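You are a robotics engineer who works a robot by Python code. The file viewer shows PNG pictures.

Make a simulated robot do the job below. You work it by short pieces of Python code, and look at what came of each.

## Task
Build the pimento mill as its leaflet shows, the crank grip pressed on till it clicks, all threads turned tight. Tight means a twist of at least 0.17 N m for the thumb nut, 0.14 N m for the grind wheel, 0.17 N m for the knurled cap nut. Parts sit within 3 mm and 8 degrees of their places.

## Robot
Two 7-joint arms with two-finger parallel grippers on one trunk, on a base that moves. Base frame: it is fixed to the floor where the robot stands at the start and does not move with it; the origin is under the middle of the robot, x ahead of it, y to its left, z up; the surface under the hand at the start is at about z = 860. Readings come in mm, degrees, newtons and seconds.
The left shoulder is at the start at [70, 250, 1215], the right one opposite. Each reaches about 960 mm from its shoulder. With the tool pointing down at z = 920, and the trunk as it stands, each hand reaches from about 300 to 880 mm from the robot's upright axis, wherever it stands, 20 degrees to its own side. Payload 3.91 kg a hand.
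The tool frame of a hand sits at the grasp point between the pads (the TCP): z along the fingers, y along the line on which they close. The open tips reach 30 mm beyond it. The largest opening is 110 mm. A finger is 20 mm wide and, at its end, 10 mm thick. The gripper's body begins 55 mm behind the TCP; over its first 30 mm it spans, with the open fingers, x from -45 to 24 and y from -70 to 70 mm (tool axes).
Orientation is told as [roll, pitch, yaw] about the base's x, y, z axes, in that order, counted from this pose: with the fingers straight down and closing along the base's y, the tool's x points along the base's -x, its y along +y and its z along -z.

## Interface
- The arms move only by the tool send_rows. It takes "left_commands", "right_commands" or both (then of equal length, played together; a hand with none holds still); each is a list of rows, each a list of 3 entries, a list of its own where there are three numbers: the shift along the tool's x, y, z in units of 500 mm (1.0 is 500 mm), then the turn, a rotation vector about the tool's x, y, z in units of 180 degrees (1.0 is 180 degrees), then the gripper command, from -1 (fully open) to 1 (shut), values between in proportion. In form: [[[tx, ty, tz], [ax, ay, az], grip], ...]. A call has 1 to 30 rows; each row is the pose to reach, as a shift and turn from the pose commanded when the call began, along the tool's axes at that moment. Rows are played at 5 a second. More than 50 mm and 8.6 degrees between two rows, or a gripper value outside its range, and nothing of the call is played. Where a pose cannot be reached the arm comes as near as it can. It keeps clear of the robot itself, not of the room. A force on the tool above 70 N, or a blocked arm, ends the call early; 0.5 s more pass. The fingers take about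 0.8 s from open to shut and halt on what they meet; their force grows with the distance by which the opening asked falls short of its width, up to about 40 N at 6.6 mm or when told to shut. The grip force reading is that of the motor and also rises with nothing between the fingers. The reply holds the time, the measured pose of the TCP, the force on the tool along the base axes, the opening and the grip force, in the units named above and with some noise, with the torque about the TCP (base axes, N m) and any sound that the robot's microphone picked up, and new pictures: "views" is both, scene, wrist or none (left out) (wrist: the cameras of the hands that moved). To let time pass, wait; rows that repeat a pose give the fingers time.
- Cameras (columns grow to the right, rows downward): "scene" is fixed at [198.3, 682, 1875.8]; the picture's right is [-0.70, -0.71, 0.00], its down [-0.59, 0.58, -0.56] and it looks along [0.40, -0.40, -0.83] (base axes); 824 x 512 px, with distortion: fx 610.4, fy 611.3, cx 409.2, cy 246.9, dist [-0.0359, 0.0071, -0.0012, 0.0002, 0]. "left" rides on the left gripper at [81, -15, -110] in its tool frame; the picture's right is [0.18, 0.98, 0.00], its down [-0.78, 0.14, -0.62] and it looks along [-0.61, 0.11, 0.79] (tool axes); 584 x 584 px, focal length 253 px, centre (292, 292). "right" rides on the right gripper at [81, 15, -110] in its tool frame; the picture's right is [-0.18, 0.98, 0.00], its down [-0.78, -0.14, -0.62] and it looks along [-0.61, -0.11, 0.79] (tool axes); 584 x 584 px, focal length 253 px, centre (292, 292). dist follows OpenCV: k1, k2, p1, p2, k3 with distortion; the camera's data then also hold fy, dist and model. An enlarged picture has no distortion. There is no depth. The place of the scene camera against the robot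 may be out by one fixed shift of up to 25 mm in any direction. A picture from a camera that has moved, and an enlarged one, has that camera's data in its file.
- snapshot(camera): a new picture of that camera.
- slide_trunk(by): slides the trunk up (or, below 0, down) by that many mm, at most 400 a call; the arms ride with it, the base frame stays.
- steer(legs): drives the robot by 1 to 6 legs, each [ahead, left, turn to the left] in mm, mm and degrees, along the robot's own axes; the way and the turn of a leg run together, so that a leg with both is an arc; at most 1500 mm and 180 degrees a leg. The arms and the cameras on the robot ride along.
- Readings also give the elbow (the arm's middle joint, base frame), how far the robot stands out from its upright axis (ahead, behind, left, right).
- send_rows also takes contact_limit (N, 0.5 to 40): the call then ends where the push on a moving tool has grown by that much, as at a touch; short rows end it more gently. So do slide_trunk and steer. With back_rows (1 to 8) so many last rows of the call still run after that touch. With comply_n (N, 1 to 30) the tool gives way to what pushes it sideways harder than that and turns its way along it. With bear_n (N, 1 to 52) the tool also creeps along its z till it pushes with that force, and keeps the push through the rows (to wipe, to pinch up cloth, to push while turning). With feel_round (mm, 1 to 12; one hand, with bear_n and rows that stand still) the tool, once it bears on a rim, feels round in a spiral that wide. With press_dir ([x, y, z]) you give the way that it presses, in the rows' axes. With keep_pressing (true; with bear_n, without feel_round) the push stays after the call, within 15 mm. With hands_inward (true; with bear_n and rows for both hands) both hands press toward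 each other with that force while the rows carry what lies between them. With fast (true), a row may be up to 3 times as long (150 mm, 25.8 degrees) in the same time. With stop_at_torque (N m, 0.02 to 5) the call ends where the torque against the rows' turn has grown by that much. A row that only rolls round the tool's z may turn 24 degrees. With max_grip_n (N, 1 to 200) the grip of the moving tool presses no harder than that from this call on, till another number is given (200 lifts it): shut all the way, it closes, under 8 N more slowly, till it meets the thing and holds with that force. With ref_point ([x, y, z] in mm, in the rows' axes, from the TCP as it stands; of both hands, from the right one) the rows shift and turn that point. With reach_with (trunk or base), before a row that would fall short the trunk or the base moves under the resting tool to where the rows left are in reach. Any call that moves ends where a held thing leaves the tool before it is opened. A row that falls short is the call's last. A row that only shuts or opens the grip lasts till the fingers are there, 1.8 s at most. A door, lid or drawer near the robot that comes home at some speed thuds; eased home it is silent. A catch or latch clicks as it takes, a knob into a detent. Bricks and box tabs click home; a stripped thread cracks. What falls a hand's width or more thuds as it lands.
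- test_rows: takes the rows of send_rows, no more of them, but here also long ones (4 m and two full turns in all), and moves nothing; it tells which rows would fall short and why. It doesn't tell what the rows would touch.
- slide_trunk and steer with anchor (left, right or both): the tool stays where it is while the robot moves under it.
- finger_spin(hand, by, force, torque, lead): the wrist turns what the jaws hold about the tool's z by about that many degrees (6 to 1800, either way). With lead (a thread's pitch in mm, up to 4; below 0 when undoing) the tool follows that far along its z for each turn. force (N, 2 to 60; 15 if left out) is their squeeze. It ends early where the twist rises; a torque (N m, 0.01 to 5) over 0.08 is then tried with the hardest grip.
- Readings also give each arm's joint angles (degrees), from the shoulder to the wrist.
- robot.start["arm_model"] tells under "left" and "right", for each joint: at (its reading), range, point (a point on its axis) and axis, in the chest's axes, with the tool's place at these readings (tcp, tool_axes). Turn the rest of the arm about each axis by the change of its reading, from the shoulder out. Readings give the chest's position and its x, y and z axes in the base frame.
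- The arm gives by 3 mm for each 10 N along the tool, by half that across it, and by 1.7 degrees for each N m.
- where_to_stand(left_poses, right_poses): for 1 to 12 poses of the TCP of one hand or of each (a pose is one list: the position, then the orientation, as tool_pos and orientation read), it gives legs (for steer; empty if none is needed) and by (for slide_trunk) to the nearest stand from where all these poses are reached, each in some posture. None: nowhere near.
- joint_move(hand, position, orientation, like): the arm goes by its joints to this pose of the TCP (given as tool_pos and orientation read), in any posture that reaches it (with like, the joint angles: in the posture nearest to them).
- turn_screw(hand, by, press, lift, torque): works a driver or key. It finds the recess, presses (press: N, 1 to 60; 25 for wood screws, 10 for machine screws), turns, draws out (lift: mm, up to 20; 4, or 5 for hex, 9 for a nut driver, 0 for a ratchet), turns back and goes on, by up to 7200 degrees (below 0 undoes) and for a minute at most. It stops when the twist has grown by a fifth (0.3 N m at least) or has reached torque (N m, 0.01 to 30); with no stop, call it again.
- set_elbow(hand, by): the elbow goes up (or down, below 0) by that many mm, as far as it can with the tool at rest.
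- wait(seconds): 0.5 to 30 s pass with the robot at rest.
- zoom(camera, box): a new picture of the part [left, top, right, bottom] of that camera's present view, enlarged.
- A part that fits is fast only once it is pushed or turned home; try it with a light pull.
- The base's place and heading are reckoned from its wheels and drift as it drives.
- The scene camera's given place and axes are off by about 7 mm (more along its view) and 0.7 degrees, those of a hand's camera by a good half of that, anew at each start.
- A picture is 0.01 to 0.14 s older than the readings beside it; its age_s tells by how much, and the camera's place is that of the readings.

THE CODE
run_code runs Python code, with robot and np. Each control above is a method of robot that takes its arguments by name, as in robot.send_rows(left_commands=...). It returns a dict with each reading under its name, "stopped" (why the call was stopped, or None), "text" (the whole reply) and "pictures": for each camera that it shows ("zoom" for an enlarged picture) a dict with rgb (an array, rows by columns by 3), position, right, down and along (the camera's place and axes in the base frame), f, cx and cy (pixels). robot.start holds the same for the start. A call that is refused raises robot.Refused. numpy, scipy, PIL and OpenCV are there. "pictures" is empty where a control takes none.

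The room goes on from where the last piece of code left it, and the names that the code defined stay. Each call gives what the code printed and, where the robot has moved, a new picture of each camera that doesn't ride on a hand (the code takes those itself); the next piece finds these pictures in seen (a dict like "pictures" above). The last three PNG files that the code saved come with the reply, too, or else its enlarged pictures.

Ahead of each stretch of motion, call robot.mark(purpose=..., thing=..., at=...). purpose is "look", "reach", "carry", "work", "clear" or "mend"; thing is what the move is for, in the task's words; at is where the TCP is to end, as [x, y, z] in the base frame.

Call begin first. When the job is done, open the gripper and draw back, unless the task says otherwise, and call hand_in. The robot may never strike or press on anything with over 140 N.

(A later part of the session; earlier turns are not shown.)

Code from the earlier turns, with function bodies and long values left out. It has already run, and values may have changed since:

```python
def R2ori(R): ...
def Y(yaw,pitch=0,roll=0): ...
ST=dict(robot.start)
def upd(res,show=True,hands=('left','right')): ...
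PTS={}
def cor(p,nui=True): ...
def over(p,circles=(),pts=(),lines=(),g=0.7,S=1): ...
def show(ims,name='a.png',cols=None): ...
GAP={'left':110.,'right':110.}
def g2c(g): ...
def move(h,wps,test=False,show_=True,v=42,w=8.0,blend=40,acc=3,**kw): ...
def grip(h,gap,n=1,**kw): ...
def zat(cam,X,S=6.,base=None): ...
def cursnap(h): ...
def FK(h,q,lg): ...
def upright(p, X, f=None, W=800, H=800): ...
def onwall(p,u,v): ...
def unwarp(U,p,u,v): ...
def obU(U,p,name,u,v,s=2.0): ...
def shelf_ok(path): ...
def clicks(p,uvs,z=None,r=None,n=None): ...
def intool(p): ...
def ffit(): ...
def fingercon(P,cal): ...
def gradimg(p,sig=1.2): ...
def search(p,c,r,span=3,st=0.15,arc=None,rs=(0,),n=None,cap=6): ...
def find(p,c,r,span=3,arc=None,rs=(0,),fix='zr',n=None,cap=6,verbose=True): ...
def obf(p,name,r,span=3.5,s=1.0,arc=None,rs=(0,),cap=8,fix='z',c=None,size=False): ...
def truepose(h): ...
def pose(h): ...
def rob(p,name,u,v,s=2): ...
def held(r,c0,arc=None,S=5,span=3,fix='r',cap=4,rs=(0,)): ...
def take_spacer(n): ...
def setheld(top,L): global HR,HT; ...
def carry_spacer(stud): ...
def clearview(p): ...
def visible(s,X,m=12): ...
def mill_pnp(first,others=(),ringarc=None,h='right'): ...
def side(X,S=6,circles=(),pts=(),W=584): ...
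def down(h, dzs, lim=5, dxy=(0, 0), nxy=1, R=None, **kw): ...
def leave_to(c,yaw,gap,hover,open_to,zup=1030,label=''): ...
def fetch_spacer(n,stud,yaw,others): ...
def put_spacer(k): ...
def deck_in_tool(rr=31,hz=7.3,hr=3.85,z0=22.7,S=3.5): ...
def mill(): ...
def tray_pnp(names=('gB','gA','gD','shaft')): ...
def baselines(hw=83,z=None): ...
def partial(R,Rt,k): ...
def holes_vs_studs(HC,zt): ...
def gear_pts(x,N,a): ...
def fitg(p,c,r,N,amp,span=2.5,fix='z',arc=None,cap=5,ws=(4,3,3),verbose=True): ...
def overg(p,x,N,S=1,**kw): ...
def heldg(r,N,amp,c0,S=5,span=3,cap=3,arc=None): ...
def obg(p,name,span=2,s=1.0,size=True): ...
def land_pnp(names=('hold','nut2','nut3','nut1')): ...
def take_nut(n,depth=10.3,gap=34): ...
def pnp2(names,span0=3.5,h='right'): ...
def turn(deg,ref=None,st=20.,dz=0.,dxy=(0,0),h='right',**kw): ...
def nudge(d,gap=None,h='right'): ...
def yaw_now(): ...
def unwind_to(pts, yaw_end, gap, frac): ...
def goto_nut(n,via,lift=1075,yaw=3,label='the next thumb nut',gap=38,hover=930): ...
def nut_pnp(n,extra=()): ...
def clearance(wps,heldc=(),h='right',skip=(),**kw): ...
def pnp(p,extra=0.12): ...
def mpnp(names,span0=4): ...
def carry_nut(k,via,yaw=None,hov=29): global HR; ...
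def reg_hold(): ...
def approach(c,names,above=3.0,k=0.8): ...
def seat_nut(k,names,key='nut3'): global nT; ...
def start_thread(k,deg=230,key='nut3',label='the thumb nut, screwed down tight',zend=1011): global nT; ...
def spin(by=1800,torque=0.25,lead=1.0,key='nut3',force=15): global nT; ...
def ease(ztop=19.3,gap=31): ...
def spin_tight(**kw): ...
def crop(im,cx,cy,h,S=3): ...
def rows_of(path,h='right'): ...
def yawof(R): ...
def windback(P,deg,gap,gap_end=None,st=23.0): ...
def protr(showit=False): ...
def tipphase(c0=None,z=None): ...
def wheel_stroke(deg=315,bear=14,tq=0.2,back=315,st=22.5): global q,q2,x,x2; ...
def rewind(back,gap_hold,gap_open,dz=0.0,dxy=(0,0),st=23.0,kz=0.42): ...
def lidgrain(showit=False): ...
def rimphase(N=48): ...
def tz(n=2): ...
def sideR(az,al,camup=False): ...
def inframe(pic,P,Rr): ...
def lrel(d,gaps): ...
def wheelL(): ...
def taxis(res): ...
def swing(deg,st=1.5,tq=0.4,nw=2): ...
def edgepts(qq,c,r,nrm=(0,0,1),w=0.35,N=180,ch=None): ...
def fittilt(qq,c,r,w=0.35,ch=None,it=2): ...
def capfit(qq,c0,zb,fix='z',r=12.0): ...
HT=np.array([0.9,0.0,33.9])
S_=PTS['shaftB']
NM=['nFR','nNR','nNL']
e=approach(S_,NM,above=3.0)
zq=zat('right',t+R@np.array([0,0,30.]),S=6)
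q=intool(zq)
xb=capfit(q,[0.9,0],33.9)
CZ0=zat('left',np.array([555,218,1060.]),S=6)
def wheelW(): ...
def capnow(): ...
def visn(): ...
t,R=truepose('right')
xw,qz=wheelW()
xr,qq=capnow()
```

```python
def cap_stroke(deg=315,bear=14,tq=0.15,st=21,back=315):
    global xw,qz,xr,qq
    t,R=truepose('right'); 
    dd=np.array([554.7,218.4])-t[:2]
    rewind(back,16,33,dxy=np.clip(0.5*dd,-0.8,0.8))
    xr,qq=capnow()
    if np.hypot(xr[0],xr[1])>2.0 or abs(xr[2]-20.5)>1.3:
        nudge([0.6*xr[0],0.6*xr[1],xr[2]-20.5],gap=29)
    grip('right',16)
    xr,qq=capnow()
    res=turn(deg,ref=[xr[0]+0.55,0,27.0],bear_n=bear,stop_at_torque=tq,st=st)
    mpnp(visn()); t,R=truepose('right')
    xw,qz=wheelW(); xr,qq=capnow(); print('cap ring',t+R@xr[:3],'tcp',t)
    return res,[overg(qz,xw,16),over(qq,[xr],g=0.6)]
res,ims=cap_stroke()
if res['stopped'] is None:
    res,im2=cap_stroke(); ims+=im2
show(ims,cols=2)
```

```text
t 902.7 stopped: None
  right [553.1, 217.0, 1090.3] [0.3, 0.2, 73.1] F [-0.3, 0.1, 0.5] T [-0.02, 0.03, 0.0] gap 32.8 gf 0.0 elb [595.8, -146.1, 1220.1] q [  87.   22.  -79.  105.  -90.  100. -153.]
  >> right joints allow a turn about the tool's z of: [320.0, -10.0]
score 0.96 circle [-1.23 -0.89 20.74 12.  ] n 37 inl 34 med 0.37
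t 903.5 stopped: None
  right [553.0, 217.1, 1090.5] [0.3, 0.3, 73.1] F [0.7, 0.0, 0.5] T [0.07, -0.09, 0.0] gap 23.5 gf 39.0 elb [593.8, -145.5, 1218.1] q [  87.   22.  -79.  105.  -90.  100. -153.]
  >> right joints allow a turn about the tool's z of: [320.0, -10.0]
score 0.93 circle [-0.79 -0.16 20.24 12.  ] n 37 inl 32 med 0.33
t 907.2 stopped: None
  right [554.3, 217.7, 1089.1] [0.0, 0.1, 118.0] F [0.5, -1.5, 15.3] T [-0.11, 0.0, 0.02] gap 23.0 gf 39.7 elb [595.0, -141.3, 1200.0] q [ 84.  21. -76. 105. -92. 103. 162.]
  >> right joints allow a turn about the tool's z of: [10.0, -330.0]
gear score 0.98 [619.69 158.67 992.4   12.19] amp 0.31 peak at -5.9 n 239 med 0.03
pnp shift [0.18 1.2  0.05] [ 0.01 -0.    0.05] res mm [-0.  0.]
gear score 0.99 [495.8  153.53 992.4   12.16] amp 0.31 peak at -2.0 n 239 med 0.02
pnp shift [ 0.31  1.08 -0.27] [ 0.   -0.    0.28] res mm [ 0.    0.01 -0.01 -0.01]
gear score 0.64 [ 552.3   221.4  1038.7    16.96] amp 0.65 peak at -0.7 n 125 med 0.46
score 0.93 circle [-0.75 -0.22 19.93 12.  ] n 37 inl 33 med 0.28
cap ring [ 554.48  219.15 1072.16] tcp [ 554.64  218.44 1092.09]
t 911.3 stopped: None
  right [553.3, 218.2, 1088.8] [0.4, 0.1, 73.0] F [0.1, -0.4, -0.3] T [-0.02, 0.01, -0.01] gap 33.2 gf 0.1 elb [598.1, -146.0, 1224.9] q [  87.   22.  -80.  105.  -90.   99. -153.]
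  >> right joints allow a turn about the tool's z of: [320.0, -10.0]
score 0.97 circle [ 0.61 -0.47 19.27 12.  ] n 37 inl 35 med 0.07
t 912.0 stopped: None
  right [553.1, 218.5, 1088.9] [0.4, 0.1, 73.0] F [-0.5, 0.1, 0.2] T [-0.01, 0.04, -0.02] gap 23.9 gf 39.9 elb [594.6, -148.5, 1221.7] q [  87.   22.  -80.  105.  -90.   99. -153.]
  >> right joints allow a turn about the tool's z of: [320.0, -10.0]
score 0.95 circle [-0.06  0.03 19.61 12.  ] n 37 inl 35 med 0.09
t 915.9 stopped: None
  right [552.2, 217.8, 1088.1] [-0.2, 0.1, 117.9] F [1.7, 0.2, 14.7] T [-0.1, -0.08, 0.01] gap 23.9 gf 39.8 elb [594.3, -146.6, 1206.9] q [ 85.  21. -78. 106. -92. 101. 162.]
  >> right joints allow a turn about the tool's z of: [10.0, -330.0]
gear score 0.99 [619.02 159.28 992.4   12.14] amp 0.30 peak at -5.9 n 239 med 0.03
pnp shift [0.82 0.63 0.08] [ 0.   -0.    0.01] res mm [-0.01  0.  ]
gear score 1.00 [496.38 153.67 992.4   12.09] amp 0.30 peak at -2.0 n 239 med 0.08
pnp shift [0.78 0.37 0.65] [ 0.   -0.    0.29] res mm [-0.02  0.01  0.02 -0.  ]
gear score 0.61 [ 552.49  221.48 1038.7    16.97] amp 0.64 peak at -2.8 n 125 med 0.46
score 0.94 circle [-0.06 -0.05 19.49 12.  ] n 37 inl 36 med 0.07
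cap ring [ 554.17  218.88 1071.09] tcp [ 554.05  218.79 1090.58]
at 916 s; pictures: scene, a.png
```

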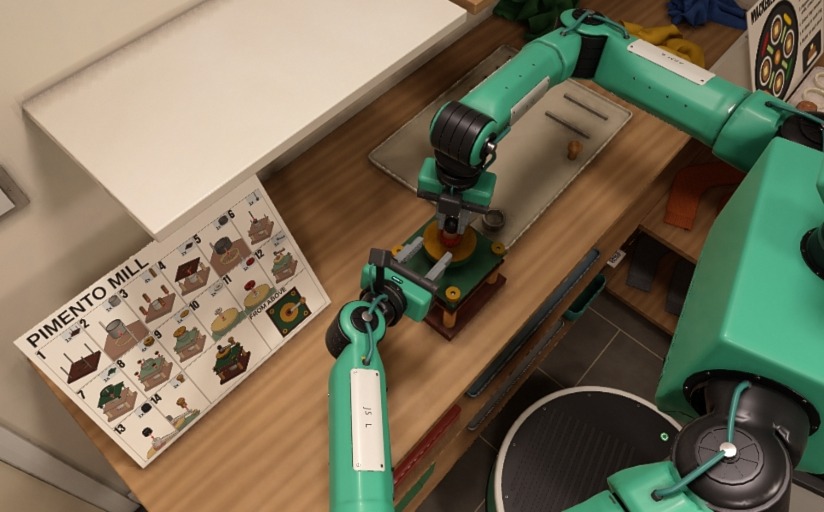

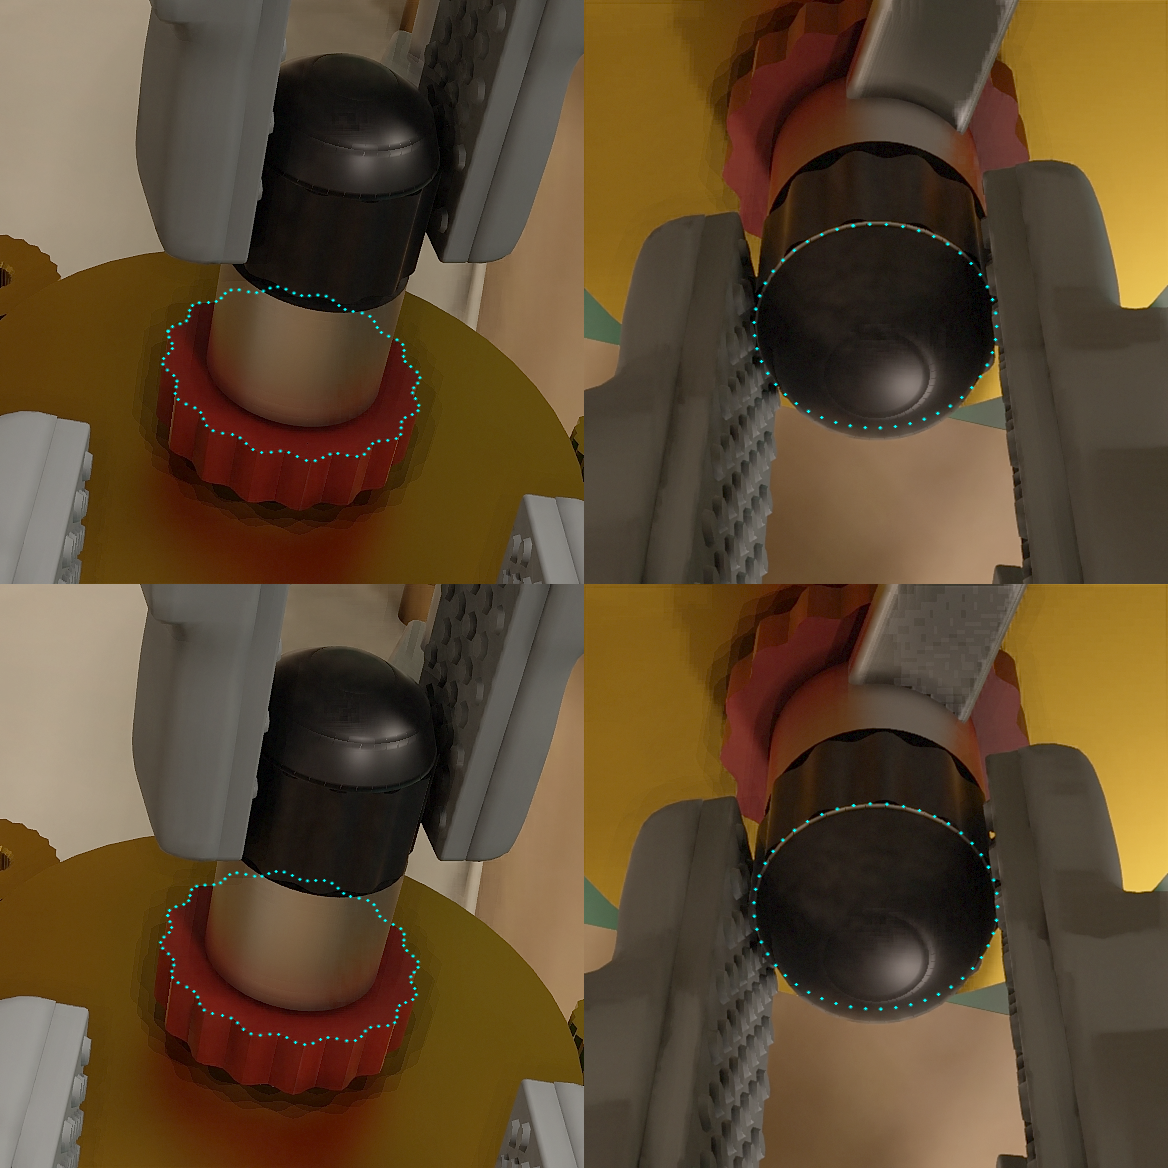

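```python
res,ims=cap_stroke(deg=205,st=16)
r=pnp2(['redB','nFR','nNR'],h='left')
tl,Rl_=truepose('left'); print(tl,R2ori(Rl_))
show(ims+r+[cursnap('left')],cols=3)
```

```text
t 920.1 stopped: None
  right [552.4, 218.1, 1087.7] [0.6, 0.2, 73.1] F [0.8, 0.5, 0.6] T [0.0, -0.01, -0.01] gap 32.6 gf 0.2 elb [595.7, -146.6, 1218.5] q [  86.   22.  -80.  105.  -90.  100. -153.]
  >> right joints allow a turn about the tool's z of: [320.0, -10.0]
score 0.96 circle [-0.11 -0.92 19.4  12.  ] n 37 inl 36 med 0.13
t 920.8 stopped: None
  right [552.6, 217.5, 1087.7] [0.6, 0.2, 73.1] F [-1.0, -1.4, -0.9] T [-0.08, 0.1, 0.04] gap 23.3 gf 39.4 elb [594.6, -144.9, 1218.3] q [  86.   22.  -79.  105.  -90.  100. -153.]
  >> right joints allow a turn about the tool's z of: [320.0, -10.0]
score 0.94 circle [-0.02  0.18 18.24 12.  ] n 37 inl 35 med 0.13
t 923.9 stopped: None
  right [553.6, 217.9, 1084.8] [0.0, 0.3, -131.9] F [2.4, 0.0, 11.6] T [0.06, -0.27, 0.01] gap 23.0 gf 39.3 elb [593.6, -145.8, 1204.1] q [ 85.  22. -78. 106. -92. 101.  52.]
  >> right joints allow a turn about the tool's z of: [120.0, -220.0]
gear score 0.99 [612.51 282.76 992.4   12.18] amp 0.31 peak at 3.0 n 239 med 0.05
pnp shift [0.4  1.1  0.02] [ 0.01 -0.   -0.01] res mm [-0. -0.]
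gear score 0.99 [618.77 159.92 992.4   12.14] amp 0.30 peak at -6.1 n 239 med 0.01
pnp shift [0.53 1.13 0.09] [ 0.   -0.    0.48] res mm [-0.01  0.    0.01 -0.01]
gear score 0.64 [ 552.25  221.04 1038.7    17.  ] amp 0.65 peak at -6.1 n 126 med 0.45
score 0.93 circle [-0.79 -0.16 19.37 12.  ] n 37 inl 33 med 0.17
cap ring [ 553.91  218.05 1069.95] tcp [ 554.45  218.45 1089.33]
gear score 0.53 [ 552.32  221.14 1038.7    16.94] amp 0.64 peak at -6.0 n 192 med 0.51
pnp shift [ 2.66 -0.87  1.53] [-0.02 -0.02  0.02] res mm [-0.03 -0.04]
gear score 0.78 [620.5  159.08 992.4   12.1 ] amp 0.30 peak at -5.7 n 196 med 0.04
pnp shift [ 2.76 -1.67  0.87] [0.02 0.02 0.02] res mm [-0.05 -0.24  0.04  0.28]
gear score 1.00 [497.17 152.76 992.4   12.04] amp 0.30 peak at -1.7 n 239 med 0.04
pnp shift [2.48 0.07 2.18] [ 0.03  0.05 -0.04] res mm [-0.31 -0.41  0.09  0.23  0.25  0.17]
[ 539.54  296.02 1063.32] [ -0.33  75.18 101.54]
at 924 s; pictures: scene, a.png
```

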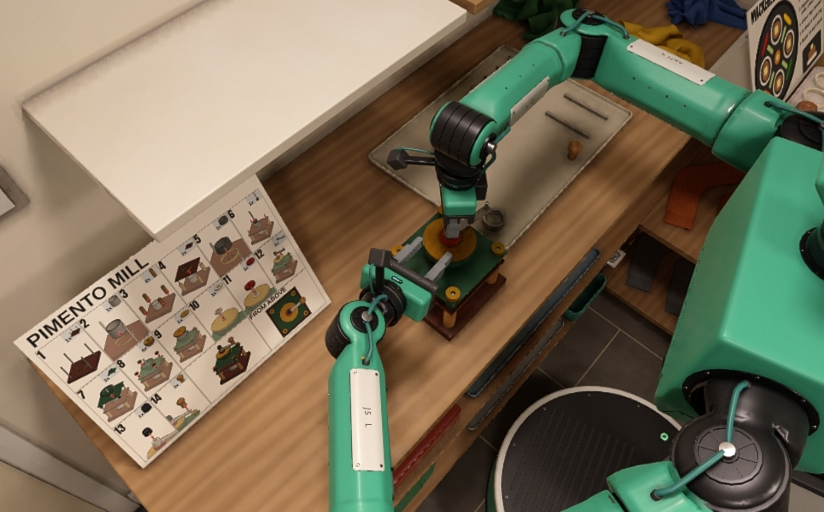

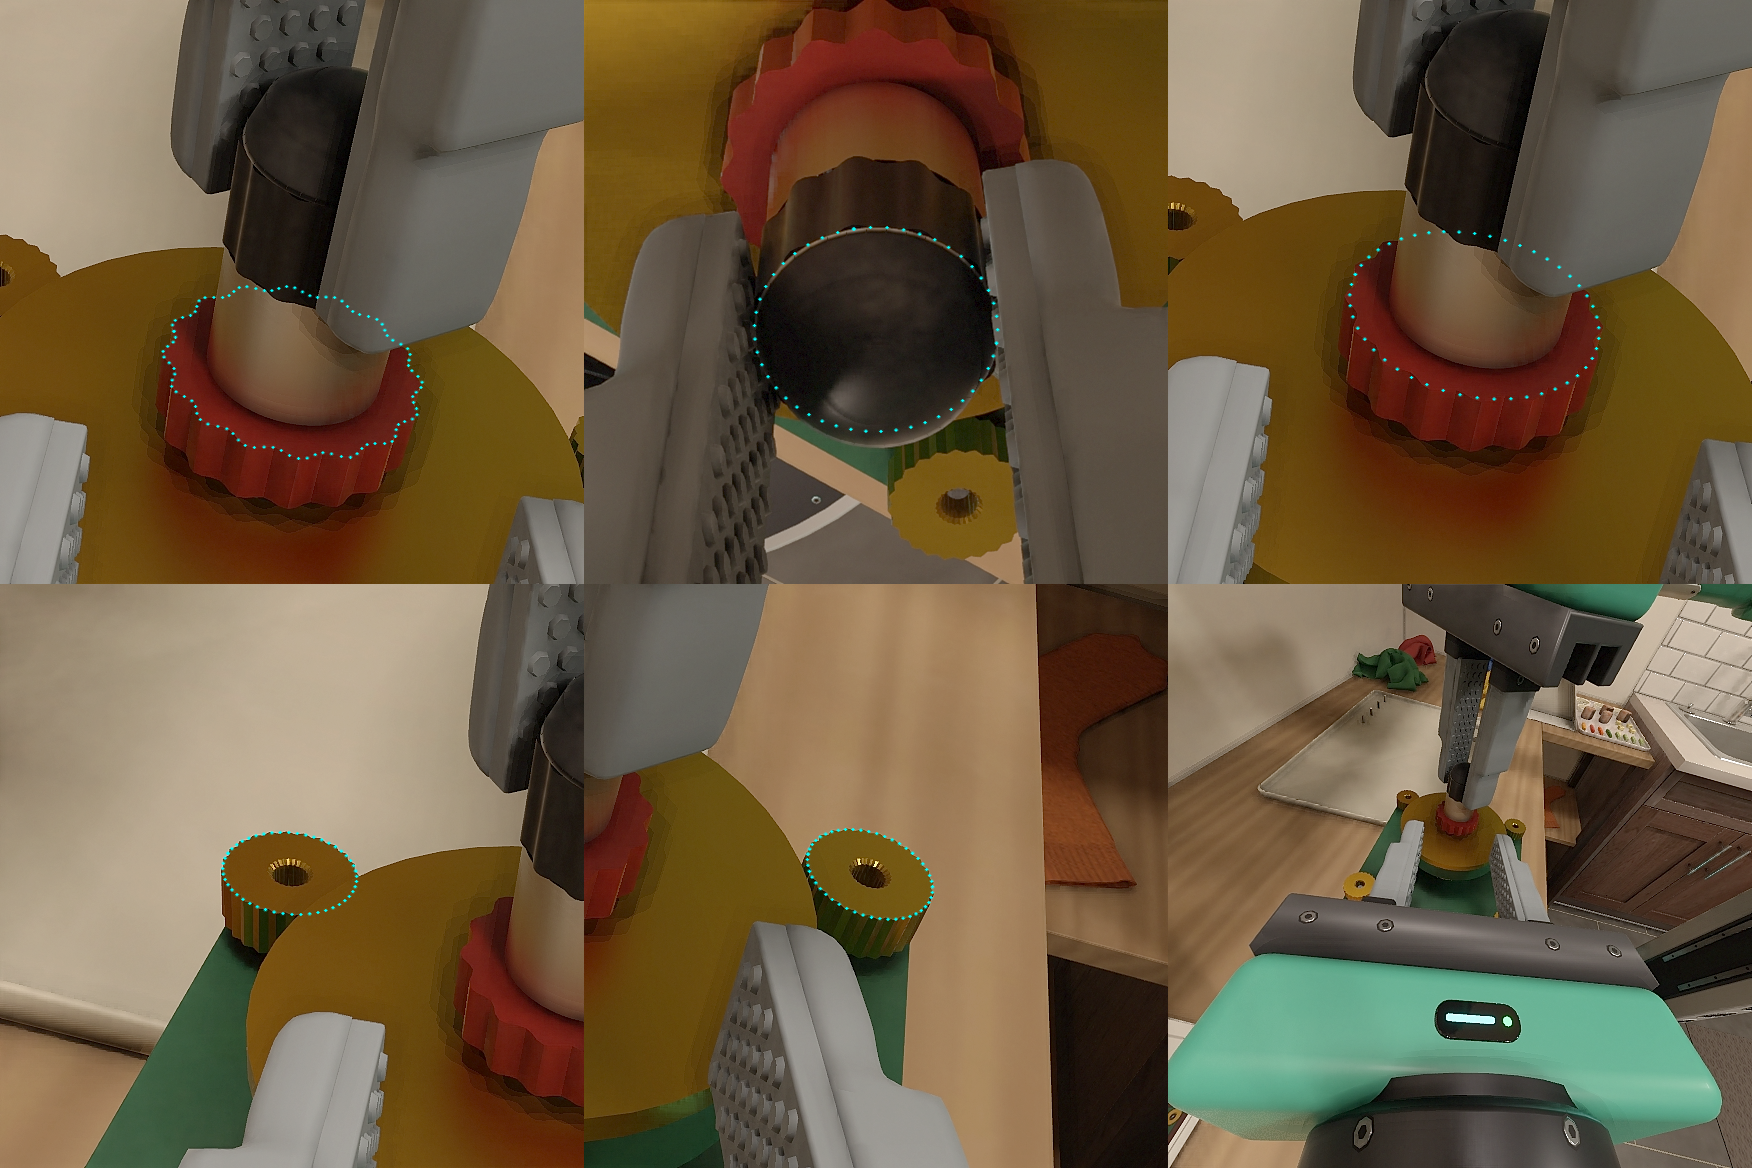

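```python
PTS['redB']=np.array([554.4,218.0,1038.6])
pnp2(['nFR','nNR','redB'],h='left'); print(truepose('left')[0])
AZ=101.5; Rg=sideR(AZ,15,True); u=np.array([np.cos(np.radians(AZ)),np.sin(np.radians(AZ)),0])
C=PTS['redB'][:2]; G=np.r_[C,1045.4]+20.4*u
robot.mark(purpose='reach',thing='the red grind wheel, to hold the shaft while the cap nut is tightened',at=[float(v) for v in G])
res=move('left',[(G,Rg,46)],v=14,acc=5,blend=0,contact_limit=4)
o=ST['left_orientation']; Rl=Y(o[2],o[1],o[0])
def wheelL():
    zl=zat('left',PTS['redB']+[0,2,3],S=5); ql=inframe(zl,G,Rl)
    return fitg(ql,PTS['redB']+[0,0,-0.3],17.25,16,0.67,span=3,fix='r',arc=[(-95,95)]),ql
xw,ql=wheelL(); print(xw[:3]-PTS['redB'])
show([overg(ql,xw,16),cursnap('left'),zat('right',PTS['redB'],S=3.5)])
```

```text
gear score 0.78 [616.91 162.07 992.4   11.99] amp 0.29 peak at -5.6 n 204 med 0.02
pnp shift [ 2.07 -0.3   1.28] [-0.02 -0.03  0.02] res mm [-0.04 -0.04]
gear score 1.00 [496.53 153.33 992.4   12.08] amp 0.31 peak at -1.8 n 239 med 0.01
pnp shift [1.77 0.32 1.89] [-0.02 -0.01  0.03] res mm [-0.1   0.01  0.07 -0.04]
gear score 0.52 [ 554.48  218.83 1038.6    17.23] amp 0.63 peak at -6.0 n 203 med 0.53
pnp shift [ 1.63 -0.02  2.2 ] [ 0.04 -0.02  0.05] res mm [-0.2   0.16 -0.03  0.11  0.13 -0.25]
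[ 538.94  295.96 1063.33]
t 927.0 stopped: None
  left [550.6, 237.9, 1042.0] [1.6, 75.0, 102.8] F [0.5, -0.4, -0.4] T [0.03, 0.02, -0.02] gap 45.2 gf 0.0 elb [243.6, 673.9, 1108.1] q [ 65.  42. -80. 108. -45.  35. -70.]
  >> left joints allow a turn about the tool's z of: [120.0, -320.0]
gear score 0.63 [ 553.57  217.79 1038.47   17.25] amp 0.65 peak at -6.1 n 126 med 0.42
[-0.83 -0.21 -0.13]
at 927 s; pictures: scene, a.png
```

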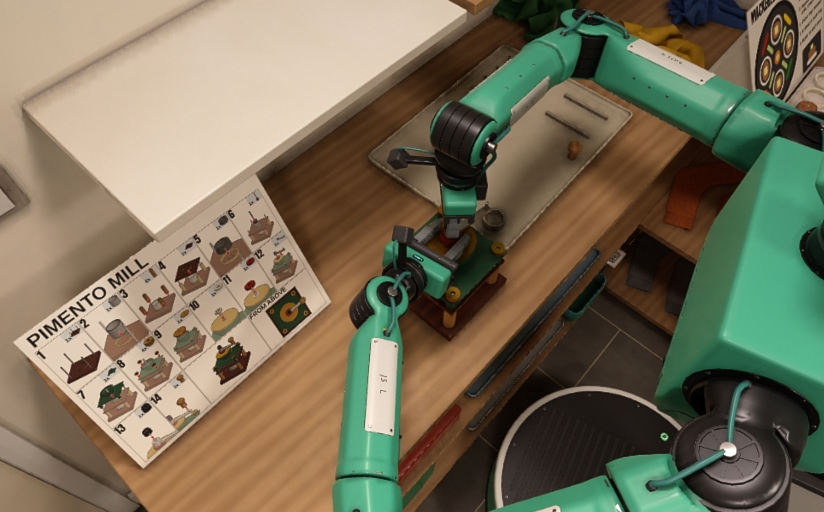

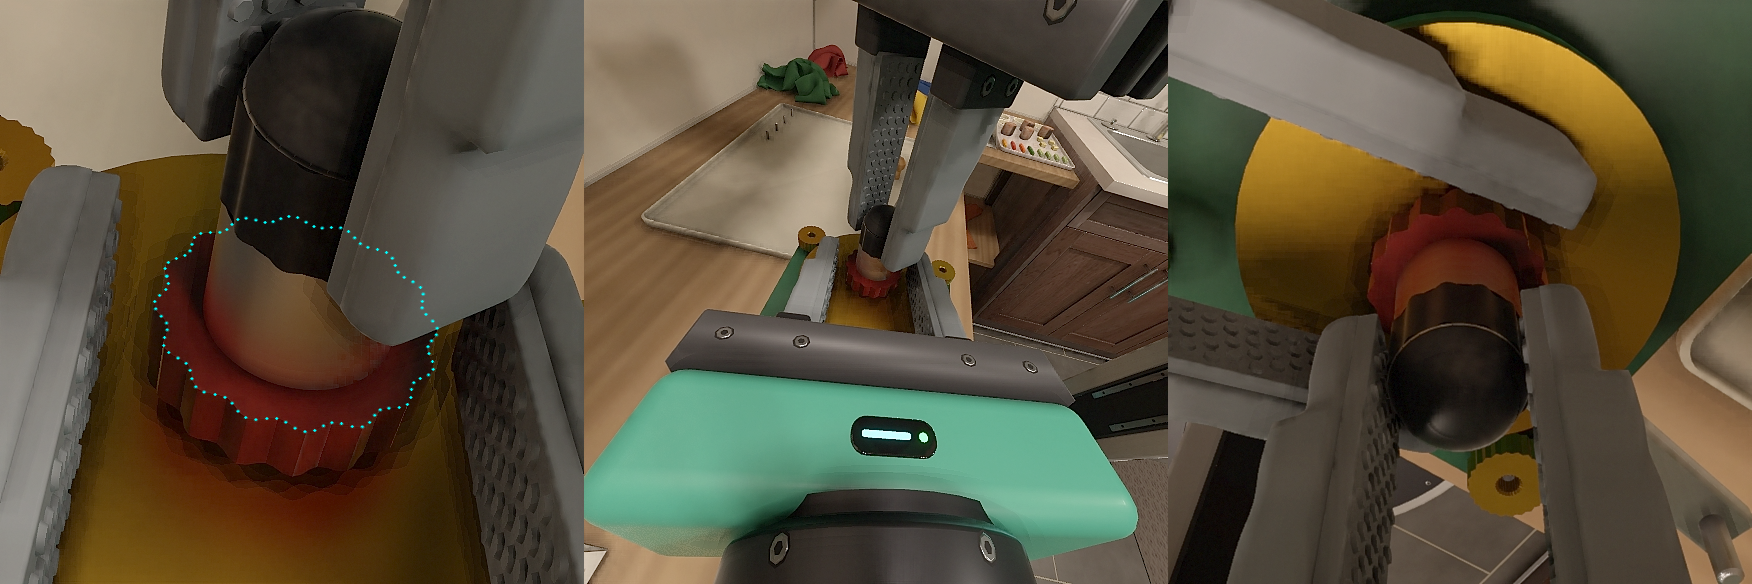

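```python
def lrel(d,gaps):
    v=Rl.T@np.array(d,float)/500
    rows=[[[float(a) for a in v],[0,0,0],float(g2c(g))] for g in gaps]
    res=robot.send_rows(left_commands=rows); GAP['left']=gaps[-1]; upd(res); return res
res=lrel([-0.75,-0.15,0.3],[40,26])
xw,ql=wheelL()
def crankdir():
    z=zat('scene',np.array([554,150,1055.]),S=6); return z
def capphase():
    t,R=truepose('right')
    zq=zat('right',t+R@np.array([0,0,28.]),S=6); qq=intool(zq)
    return capfit(qq,[xr[0]+0.55,0],xr[2]+13.35),qq
xb,qb=capphase()
robot.mark(purpose='work',thing='the knurled cap nut, turned tight while the wheel is held',at=[554.4,218.2,1089.0])
res=turn(108,ref=[xr[0]+0.55,0,27.0],bear_n=13,stop_at_torque=0.08,st=4)
print(res['left_ft_torque'],res['left_ft_force'])
xb2,qb2=capphase(); xw2,ql2=wheelL()
show([overg(ql2,xw2,16),overg(qb2,xb2,12,g=0.6),zat('right',PTS['redB'],S=3)])
```

```text
t 927.8 stopped: None
  left [549.0, 237.0, 1041.6] [0.0, 74.9, 101.4] F [0.1, 0.9, 0.0] T [0.05, -0.03, -0.02] gap 33.9 gf 31.1 elb [241.6, 671.6, 1108.2] q [ 65.  42. -80. 108. -45.  34. -69.]
  right [553.6, 217.7, 1084.8] [0.0, 0.4, -132.0] F [2.4, 0.6, 12.4] T [0.06, -0.18, 0.05] gap 23.0 gf 39.6 elb [593.6, -145.8, 1204.1] q [ 85.  22. -78. 106. -92. 101.  52.]
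  >> left joints allow a turn about the tool's z of: [120.0, -320.0]
gear score 0.55 [ 554.31  218.37 1038.8    17.25] amp 0.67 peak at -5.5 n 125 med 0.51
gear score 0.93 [-0.55  0.09 32.72 12.16] amp 0.27 peak at -0.7 n 82 med 0.54
t 933.6 stopped: None
  right [553.3, 216.9, 1085.4] [-0.3, -0.5, 119.8] F [3.0, 2.0, 12.9] T [-0.04, -0.24, -0.02] gap 23.0 gf 39.7 elb [596.8, -144.9, 1196.6] q [ 83.  22. -76. 106. -94. 102. 160.]
  >> right joints allow a turn about the tool's z of: [10.0, -330.0]
[0.09, 0.02, -0.05] [0.2, -1.8, 0.2]
gear score 0.93 [-0.3  -0.05 32.72 12.13] amp 0.11 peak at -0.3 n 82 med 0.48
gear score 0.55 [ 554.29  218.1  1038.44   17.25] amp 0.67 peak at -5.7 n 125 med 0.47
at 934 s; pictures: scene, a.png
```

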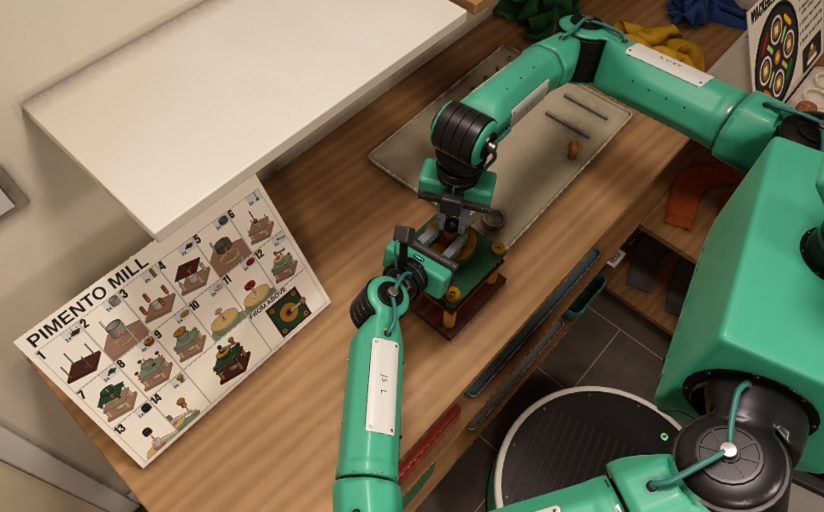

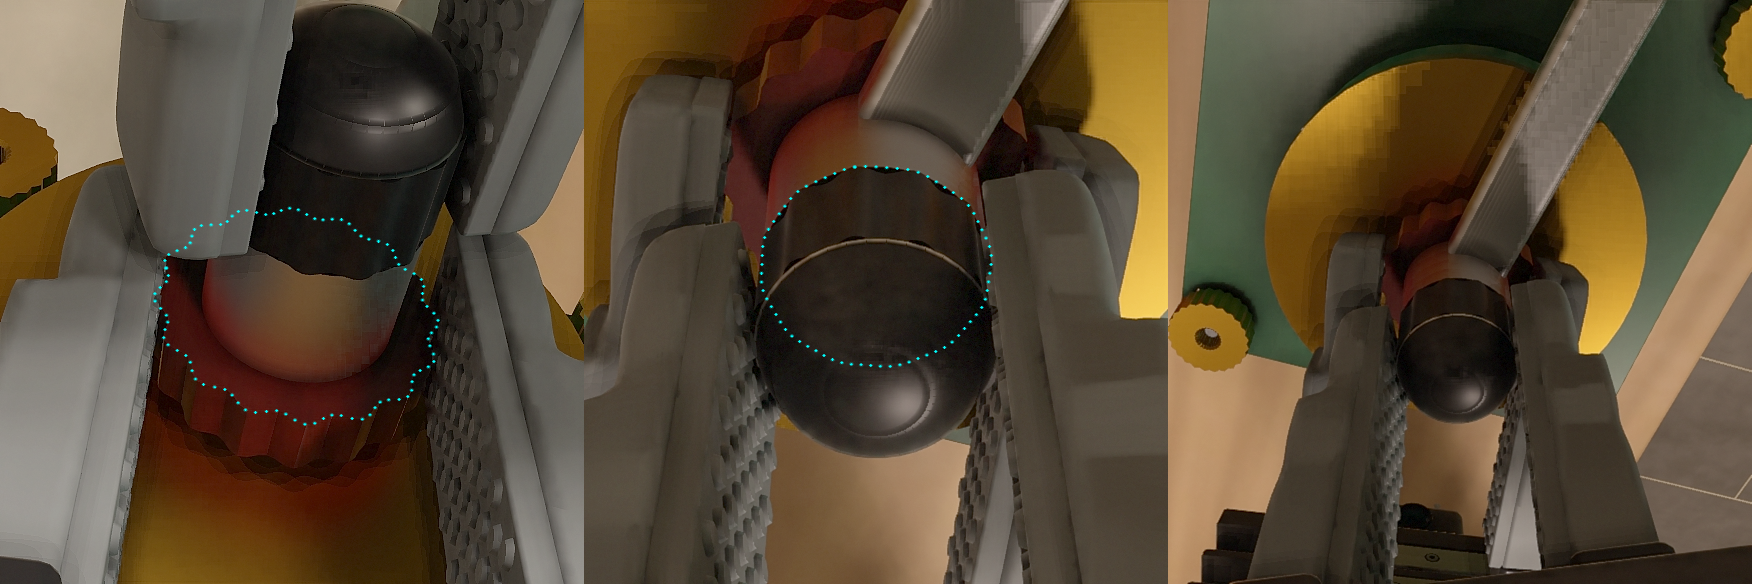

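```python
def cap_last(deg=108,tq=0.08,st=4,back=108,dz=1.2):
    global xr,qq,xb,qb,xb2,qb2
    F=np.array(ST['right_ft_force'])
    rewind(back,16,31,dz=dz,dxy=np.clip(0.15*F[:2],-0.6,0.6),st=22)
    xr,qq=capnow()
    if np.hypot(xr[0],xr[1])>1.6 or abs(xr[2]-20.3)>1.5:
        nudge([0.7*(xr[0]+0.4),0.7*xr[1],xr[2]-20.3],gap=28)
    grip('right',16)
    xr,qq=capnow(); xb,qb=capphase()
    res=turn(deg,ref=[xr[0]+0.55,0,27.0],bear_n=13,stop_at_torque=tq,st=st)
    print(res['left_ft_torque'],res['left_ft_force'])
    xb2,qb2=capphase(); xw2,ql2=wheelL()
    return res,[overg(ql2,xw2,16),overg(qb2,xb2,12,g=0.6),cursnap('right')]
res,ims=cap_last()
show(ims)
```

```text
t 936.0 stopped: None
  right [553.5, 216.9, 1087.2] [0.0, -0.8, -131.7] F [-0.3, -0.5, -0.1] T [0.0, 0.01, -0.05] gap 31.3 gf 0.1 elb [596.3, -146.8, 1220.4] q [ 87.  22. -80. 105. -90. 100.  52.]
  >> right joints allow a turn about the tool's z of: [120.0, -220.0]
score 0.95 circle [-0.62  0.3  21.51 12.  ] n 37 inl 37 med 0.09
t 936.9 stopped: None
  right [553.6, 216.7, 1087.0] [-0.2, -0.9, -132.3] F [-0.6, 0.4, 1.5] T [-0.03, 0.04, 0.01] gap 23.7 gf 39.2 elb [596.3, -146.8, 1220.4] q [ 87.  22. -80. 105. -90. 100.  52.]
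  >> right joints allow a turn about the tool's z of: [120.0, -220.0]
score 0.94 circle [ 1.11 -0.01 18.77 12.  ] n 37 inl 35 med 0.13
gear score 0.85 [ 1.71  0.21 32.12 12.05] amp 0.24 peak at -12.5 n 82 med 0.63
t 942.7 stopped: None
  right [553.9, 219.3, 1087.4] [0.4, -0.1, 120.2] F [-0.3, -0.7, 12.0] T [0.17, -0.2, 0.06] gap 23.7 gf 39.1 elb [596.7, -145.0, 1216.7] q [ 86.  21. -79. 105. -90. 100. 160.]
  >> right joints allow a turn about the tool's z of: [10.0, -330.0]
[0.02, 0.04, -0.01] [0.8, 1.6, -0.1]
gear score 0.90 [ 1.71 -0.06 32.12 12.03] amp 0.21 peak at -11.4 n 82 med 0.50
gear score 0.55 [ 554.32  218.13 1038.41   17.25] amp 0.62 peak at -5.6 n 126 med 0.57
at 943 s; pictures: scene, a.png
```

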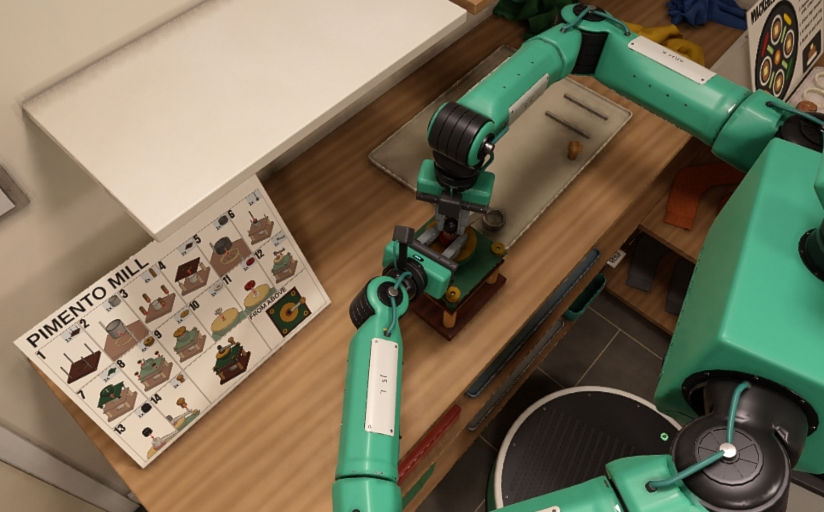

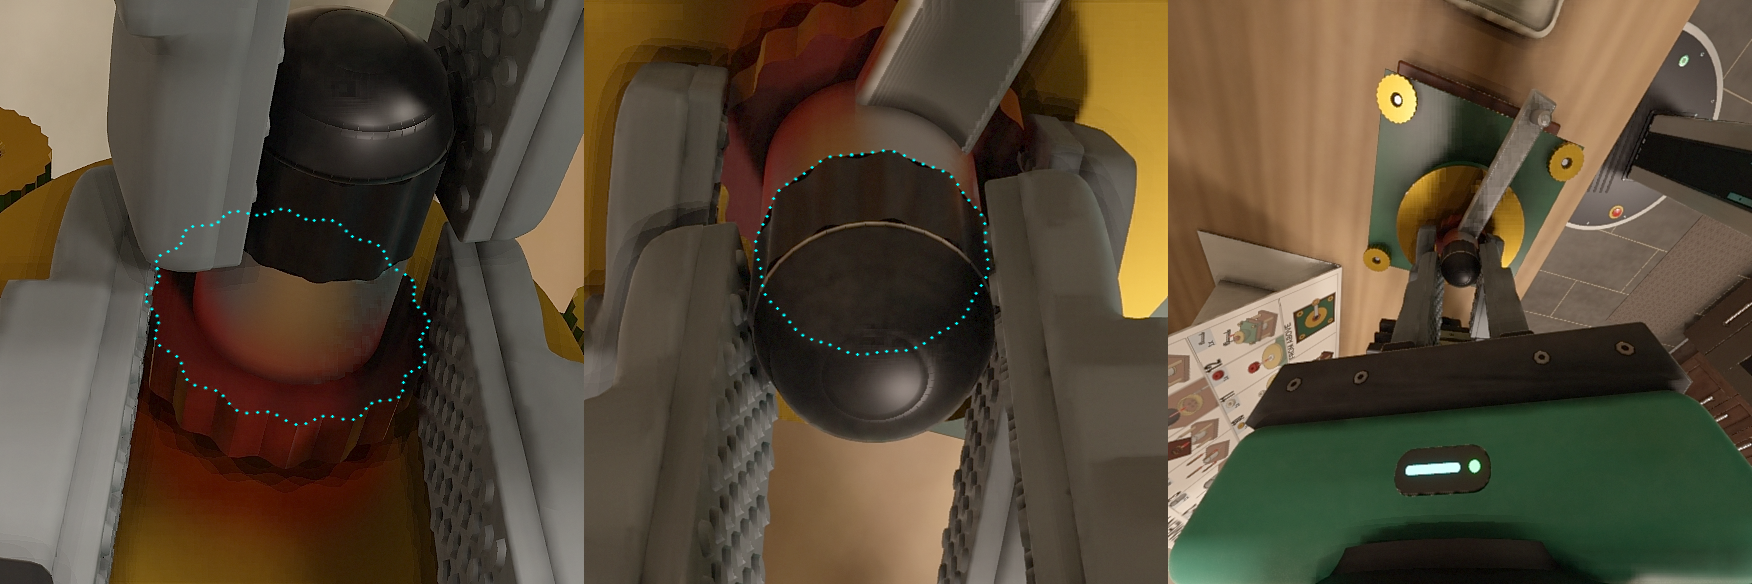

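```python
res,ims=cap_last(dz=0.6)
show(ims)
```

```text
t 944.9 stopped: None
  right [554.4, 219.3, 1085.5] [0.1, -0.5, -131.7] F [1.0, 0.9, -0.2] T [-0.02, 0.01, 0.0] gap 30.7 gf 0.0 elb [594.2, -145.3, 1217.9] q [ 87.  21. -80. 105. -90. 100.  52.]
  >> right joints allow a turn about the tool's z of: [120.0, -220.0]
score 0.97 circle [-2.64  1.71 21.7  12.  ] n 37 inl 37 med 0.13
t 945.6 stopped: None
  right [553.0, 216.5, 1085.2] [0.0, -0.6, -132.3] F [1.4, 0.0, -0.3] T [-0.02, -0.01, -0.01] gap 28.2 gf 0.0 elb [594.3, -145.3, 1216.1] q [ 87.  22. -80. 105. -90. 100.  53.]
  >> right joints allow a turn about the tool's z of: [120.0, -220.0]
t 946.2 stopped: None
  right [553.4, 216.6, 1085.2] [0.0, -0.7, -132.3] F [0.8, -0.7, -0.1] T [0.0, 0.02, -0.02] gap 23.3 gf 31.1 elb [594.3, -145.3, 1216.1] q [ 87.  22. -80. 105. -90. 100.  53.]
  >> right joints allow a turn about the tool's z of: [120.0, -220.0]
score 0.96 circle [-1.45 -0.32 20.34 12.  ] n 37 inl 36 med 0.1
gear score 0.91 [-0.61 -0.15 33.69 12.29] amp 0.16 peak at 5.1 n 82 med 0.48
t 949.8 stopped: stopped in row 11 (right hand): the torque grew by the amount asked; the commanded pose is now the measured one
  right [553.1, 218.4, 1084.4] [0.2, -0.5, -172.1] F [0.7, -1.1, -0.7] T [0.01, -0.05, -0.04] gap 23.3 gf 39.3 elb [595.0, -143.1, 1213.6] q [ 86.  22. -79. 105. -91. 100.  92.]
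  >> right joints allow a turn about the tool's z of: [80.0, -260.0]
  >> stopped in row 11 (right hand): the torque grew by the amount asked; the commanded pose is now the measured one
[0.0, 0.08, 0.09] [0.4, 0.3, 0.5]
gear score 0.92 [-0.67 -0.27 33.69 12.32] amp 0.16 peak at 4.9 n 82 med 0.48
gear score 0.51 [ 554.28  218.24 1038.57   17.25] amp 0.66 peak at -5.9 n 126 med 0.48
at 950 s; pictures: scene, a.png
```

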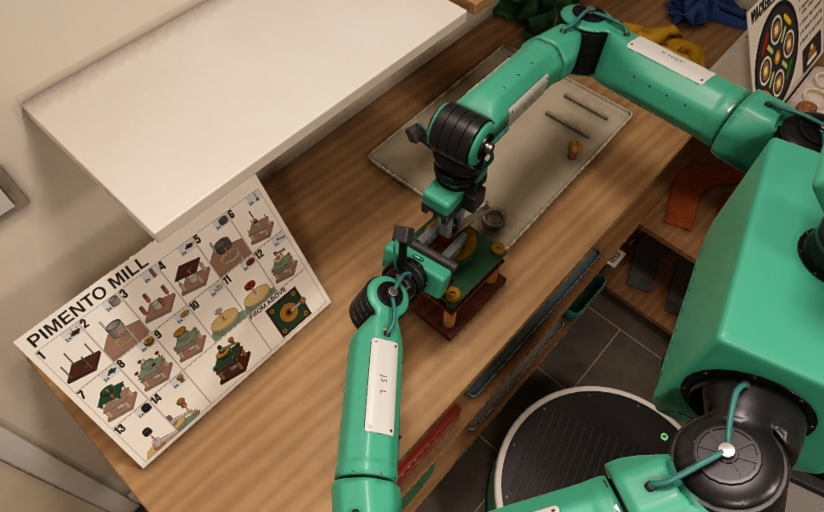

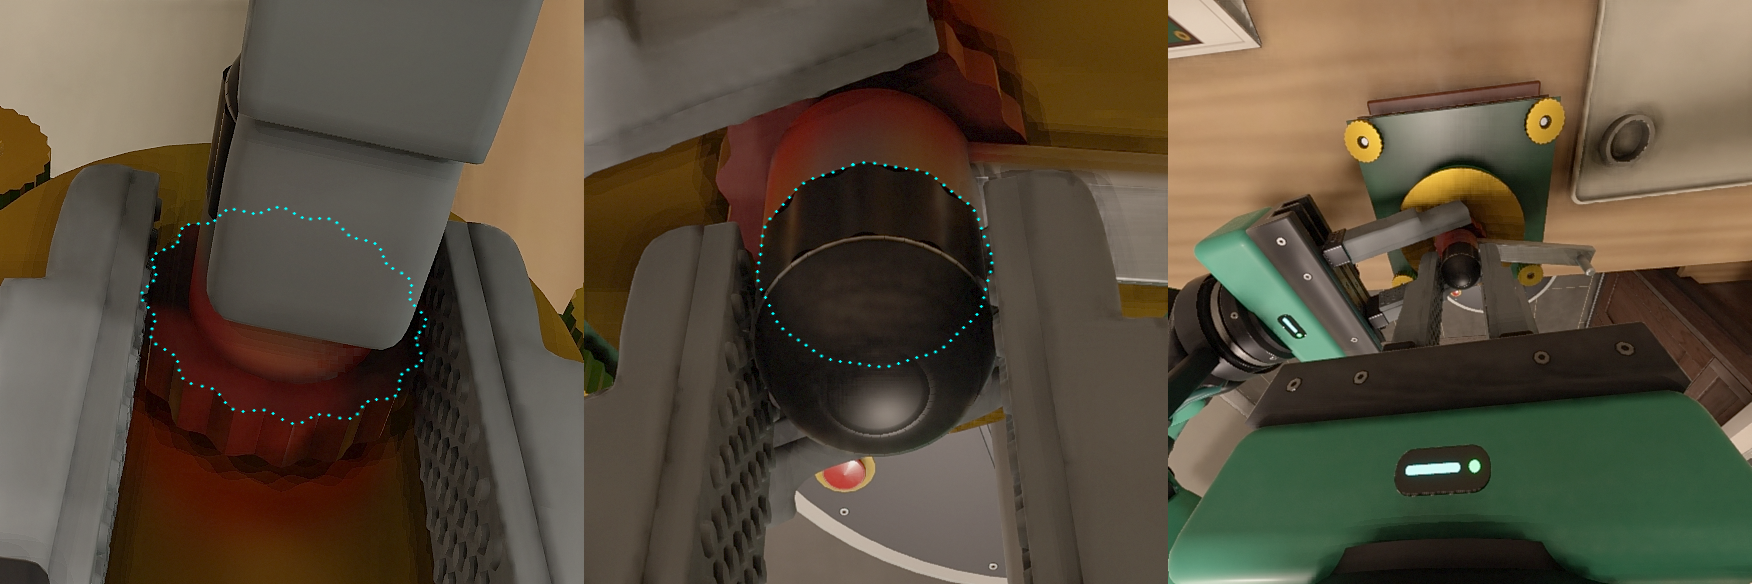

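```python
REF=Rl.T@(np.array([554.3,218.2,1034.5])-G)
def tighten(deg,nw=2,tq=0.3):
    res=turn(deg,ref=[-0.8,0,27.0],bear_n=13,stop_at_torque=tq,st=1.0)
    vr=[res['right_ft_torque'][2]]; vl=[taxis(res)]
    for i in range(nw):
        r_=robot.wait(seconds=0.5); vr.append(r_['right_ft_torque'][2]); vl.append(taxis(r_))
    print('right Tz',vr,'mean %.3f'%np.mean(vr),'left',np.round(vl,2),'yaw',res['right_orientation'][2])
    return res
res=tighten(4,nw=1)
```

```text
t 950.9 stopped: None
  right [552.9, 217.1, 1084.7] [0.0, -0.2, -175.6] F [-1.4, -2.4, 14.0] T [-0.05, 0.04, 0.08] gap 23.3 gf 39.5 elb [595.0, -143.1, 1213.6] q [ 86.  22. -79. 105. -91. 100.  96.]
  >> right joints allow a turn about the tool's z of: [70.0, -260.0]
right Tz [0.08, 0.05] mean 0.065 left [-0.08 -0.02] yaw -175.6
at 951 s; pictures: scene
```

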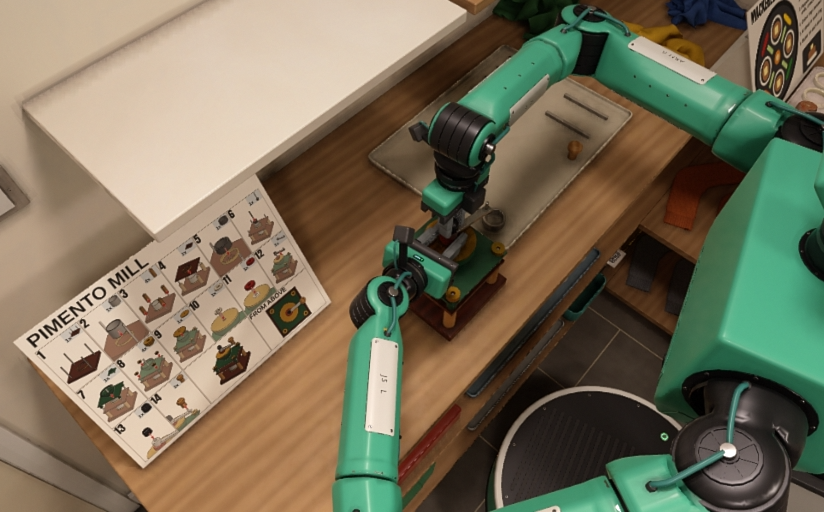

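```python
res=turn(39,ref=[-0.8,0,27.0],bear_n=13,stop_at_torque=0.12,st=1.3)
print(res['left_ft_torque'],res['left_ft_force'],taxis(res))
xb2,qb2=capphase(); xw2,ql2=wheelL()
show([overg(ql2,xw2,16),overg(qb2,xb2,12,g=0.6),cursnap('right')])
```

```text
t 959.0 stopped: stopped in row 21 (right hand): the torque grew by the amount asked; the commanded pose is now the measured one
  right [553.4, 217.1, 1084.5] [-0.2, -0.3, 158.3] F [-0.6, -0.2, 0.6] T [0.01, 0.04, -0.03] gap 23.2 gf 39.3 elb [594.3, -147.1, 1209.6] q [ 86.  22. -79. 106. -91. 100. 122.]
  >> right joints allow a turn about the tool's z of: [50.0, -290.0]
  >> stopped in row 21 (right hand): the torque grew by the amount asked; the commanded pose is now the measured one
[0.02, -0.01, 0.01] [-0.9, 0.6, -0.1] 0.02538545159086427
gear score 0.93 [-0.83 -0.35 33.69 12.36] amp 0.18 peak at 3.8 n 82 med 0.53
gear score 0.52 [ 554.25  218.23 1038.57   17.25] amp 0.66 peak at -6.0 n 126 med 0.51
at 959 s; pictures: scene, a.png
```

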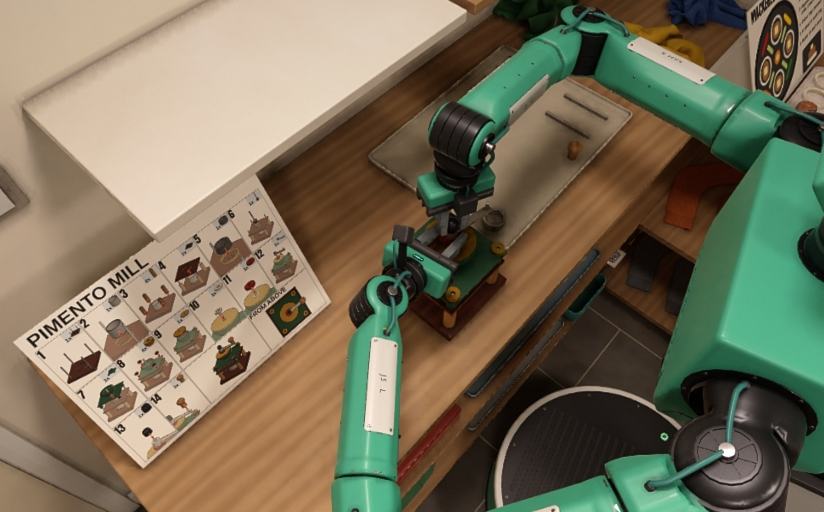

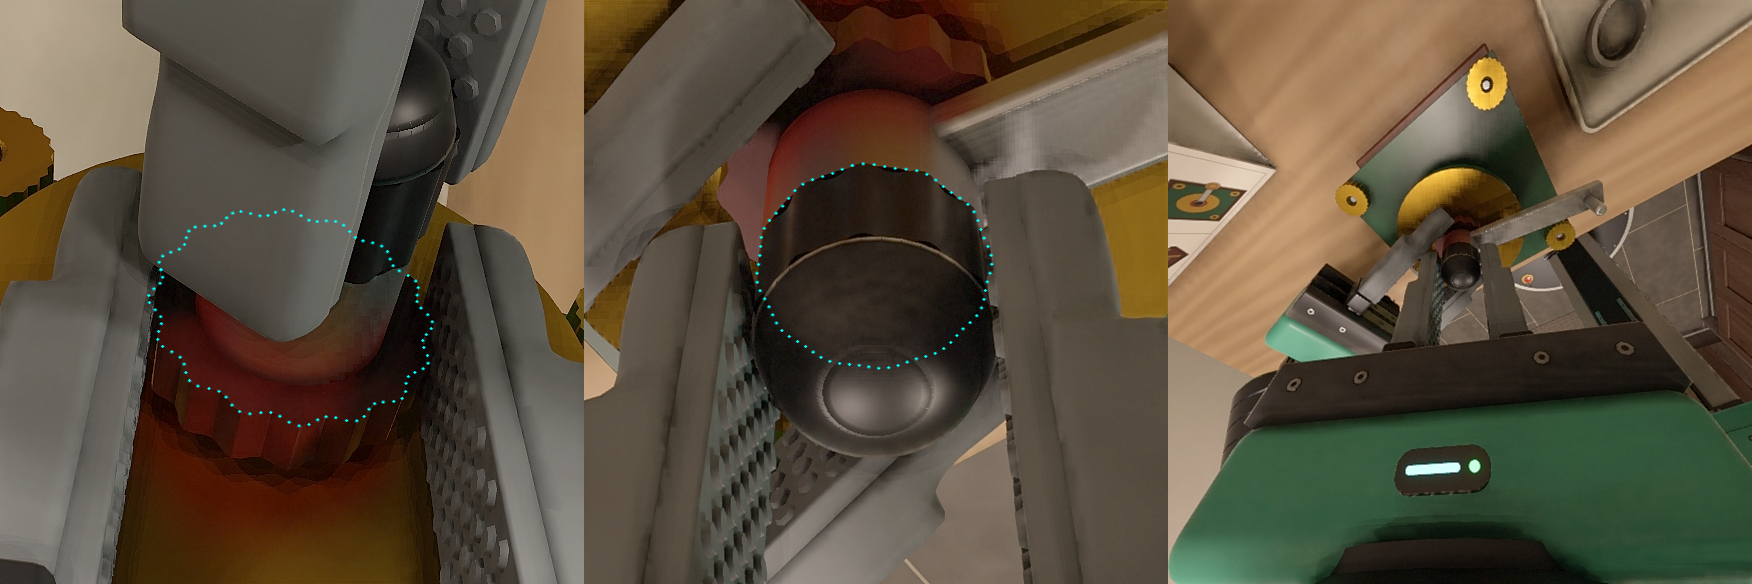

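```python
res=tighten(3,nw=2)
```

```text
t 959.9 stopped: None
  right [553.2, 217.2, 1084.5] [-0.1, -0.3, 155.9] F [-0.6, -0.9, 13.7] T [-0.09, 0.03, 0.16] gap 23.2 gf 39.7 elb [596.6, -143.2, 1209.3] q [ 86.  22. -79. 105. -91. 100. 124.]
  >> right joints allow a turn about the tool's z of: [50.0, -290.0]
right Tz [0.16, 0.13, 0.08] mean 0.123 left [-0.12 -0.06 -0.07] yaw 155.9
at 961 s; pictures: scene
```

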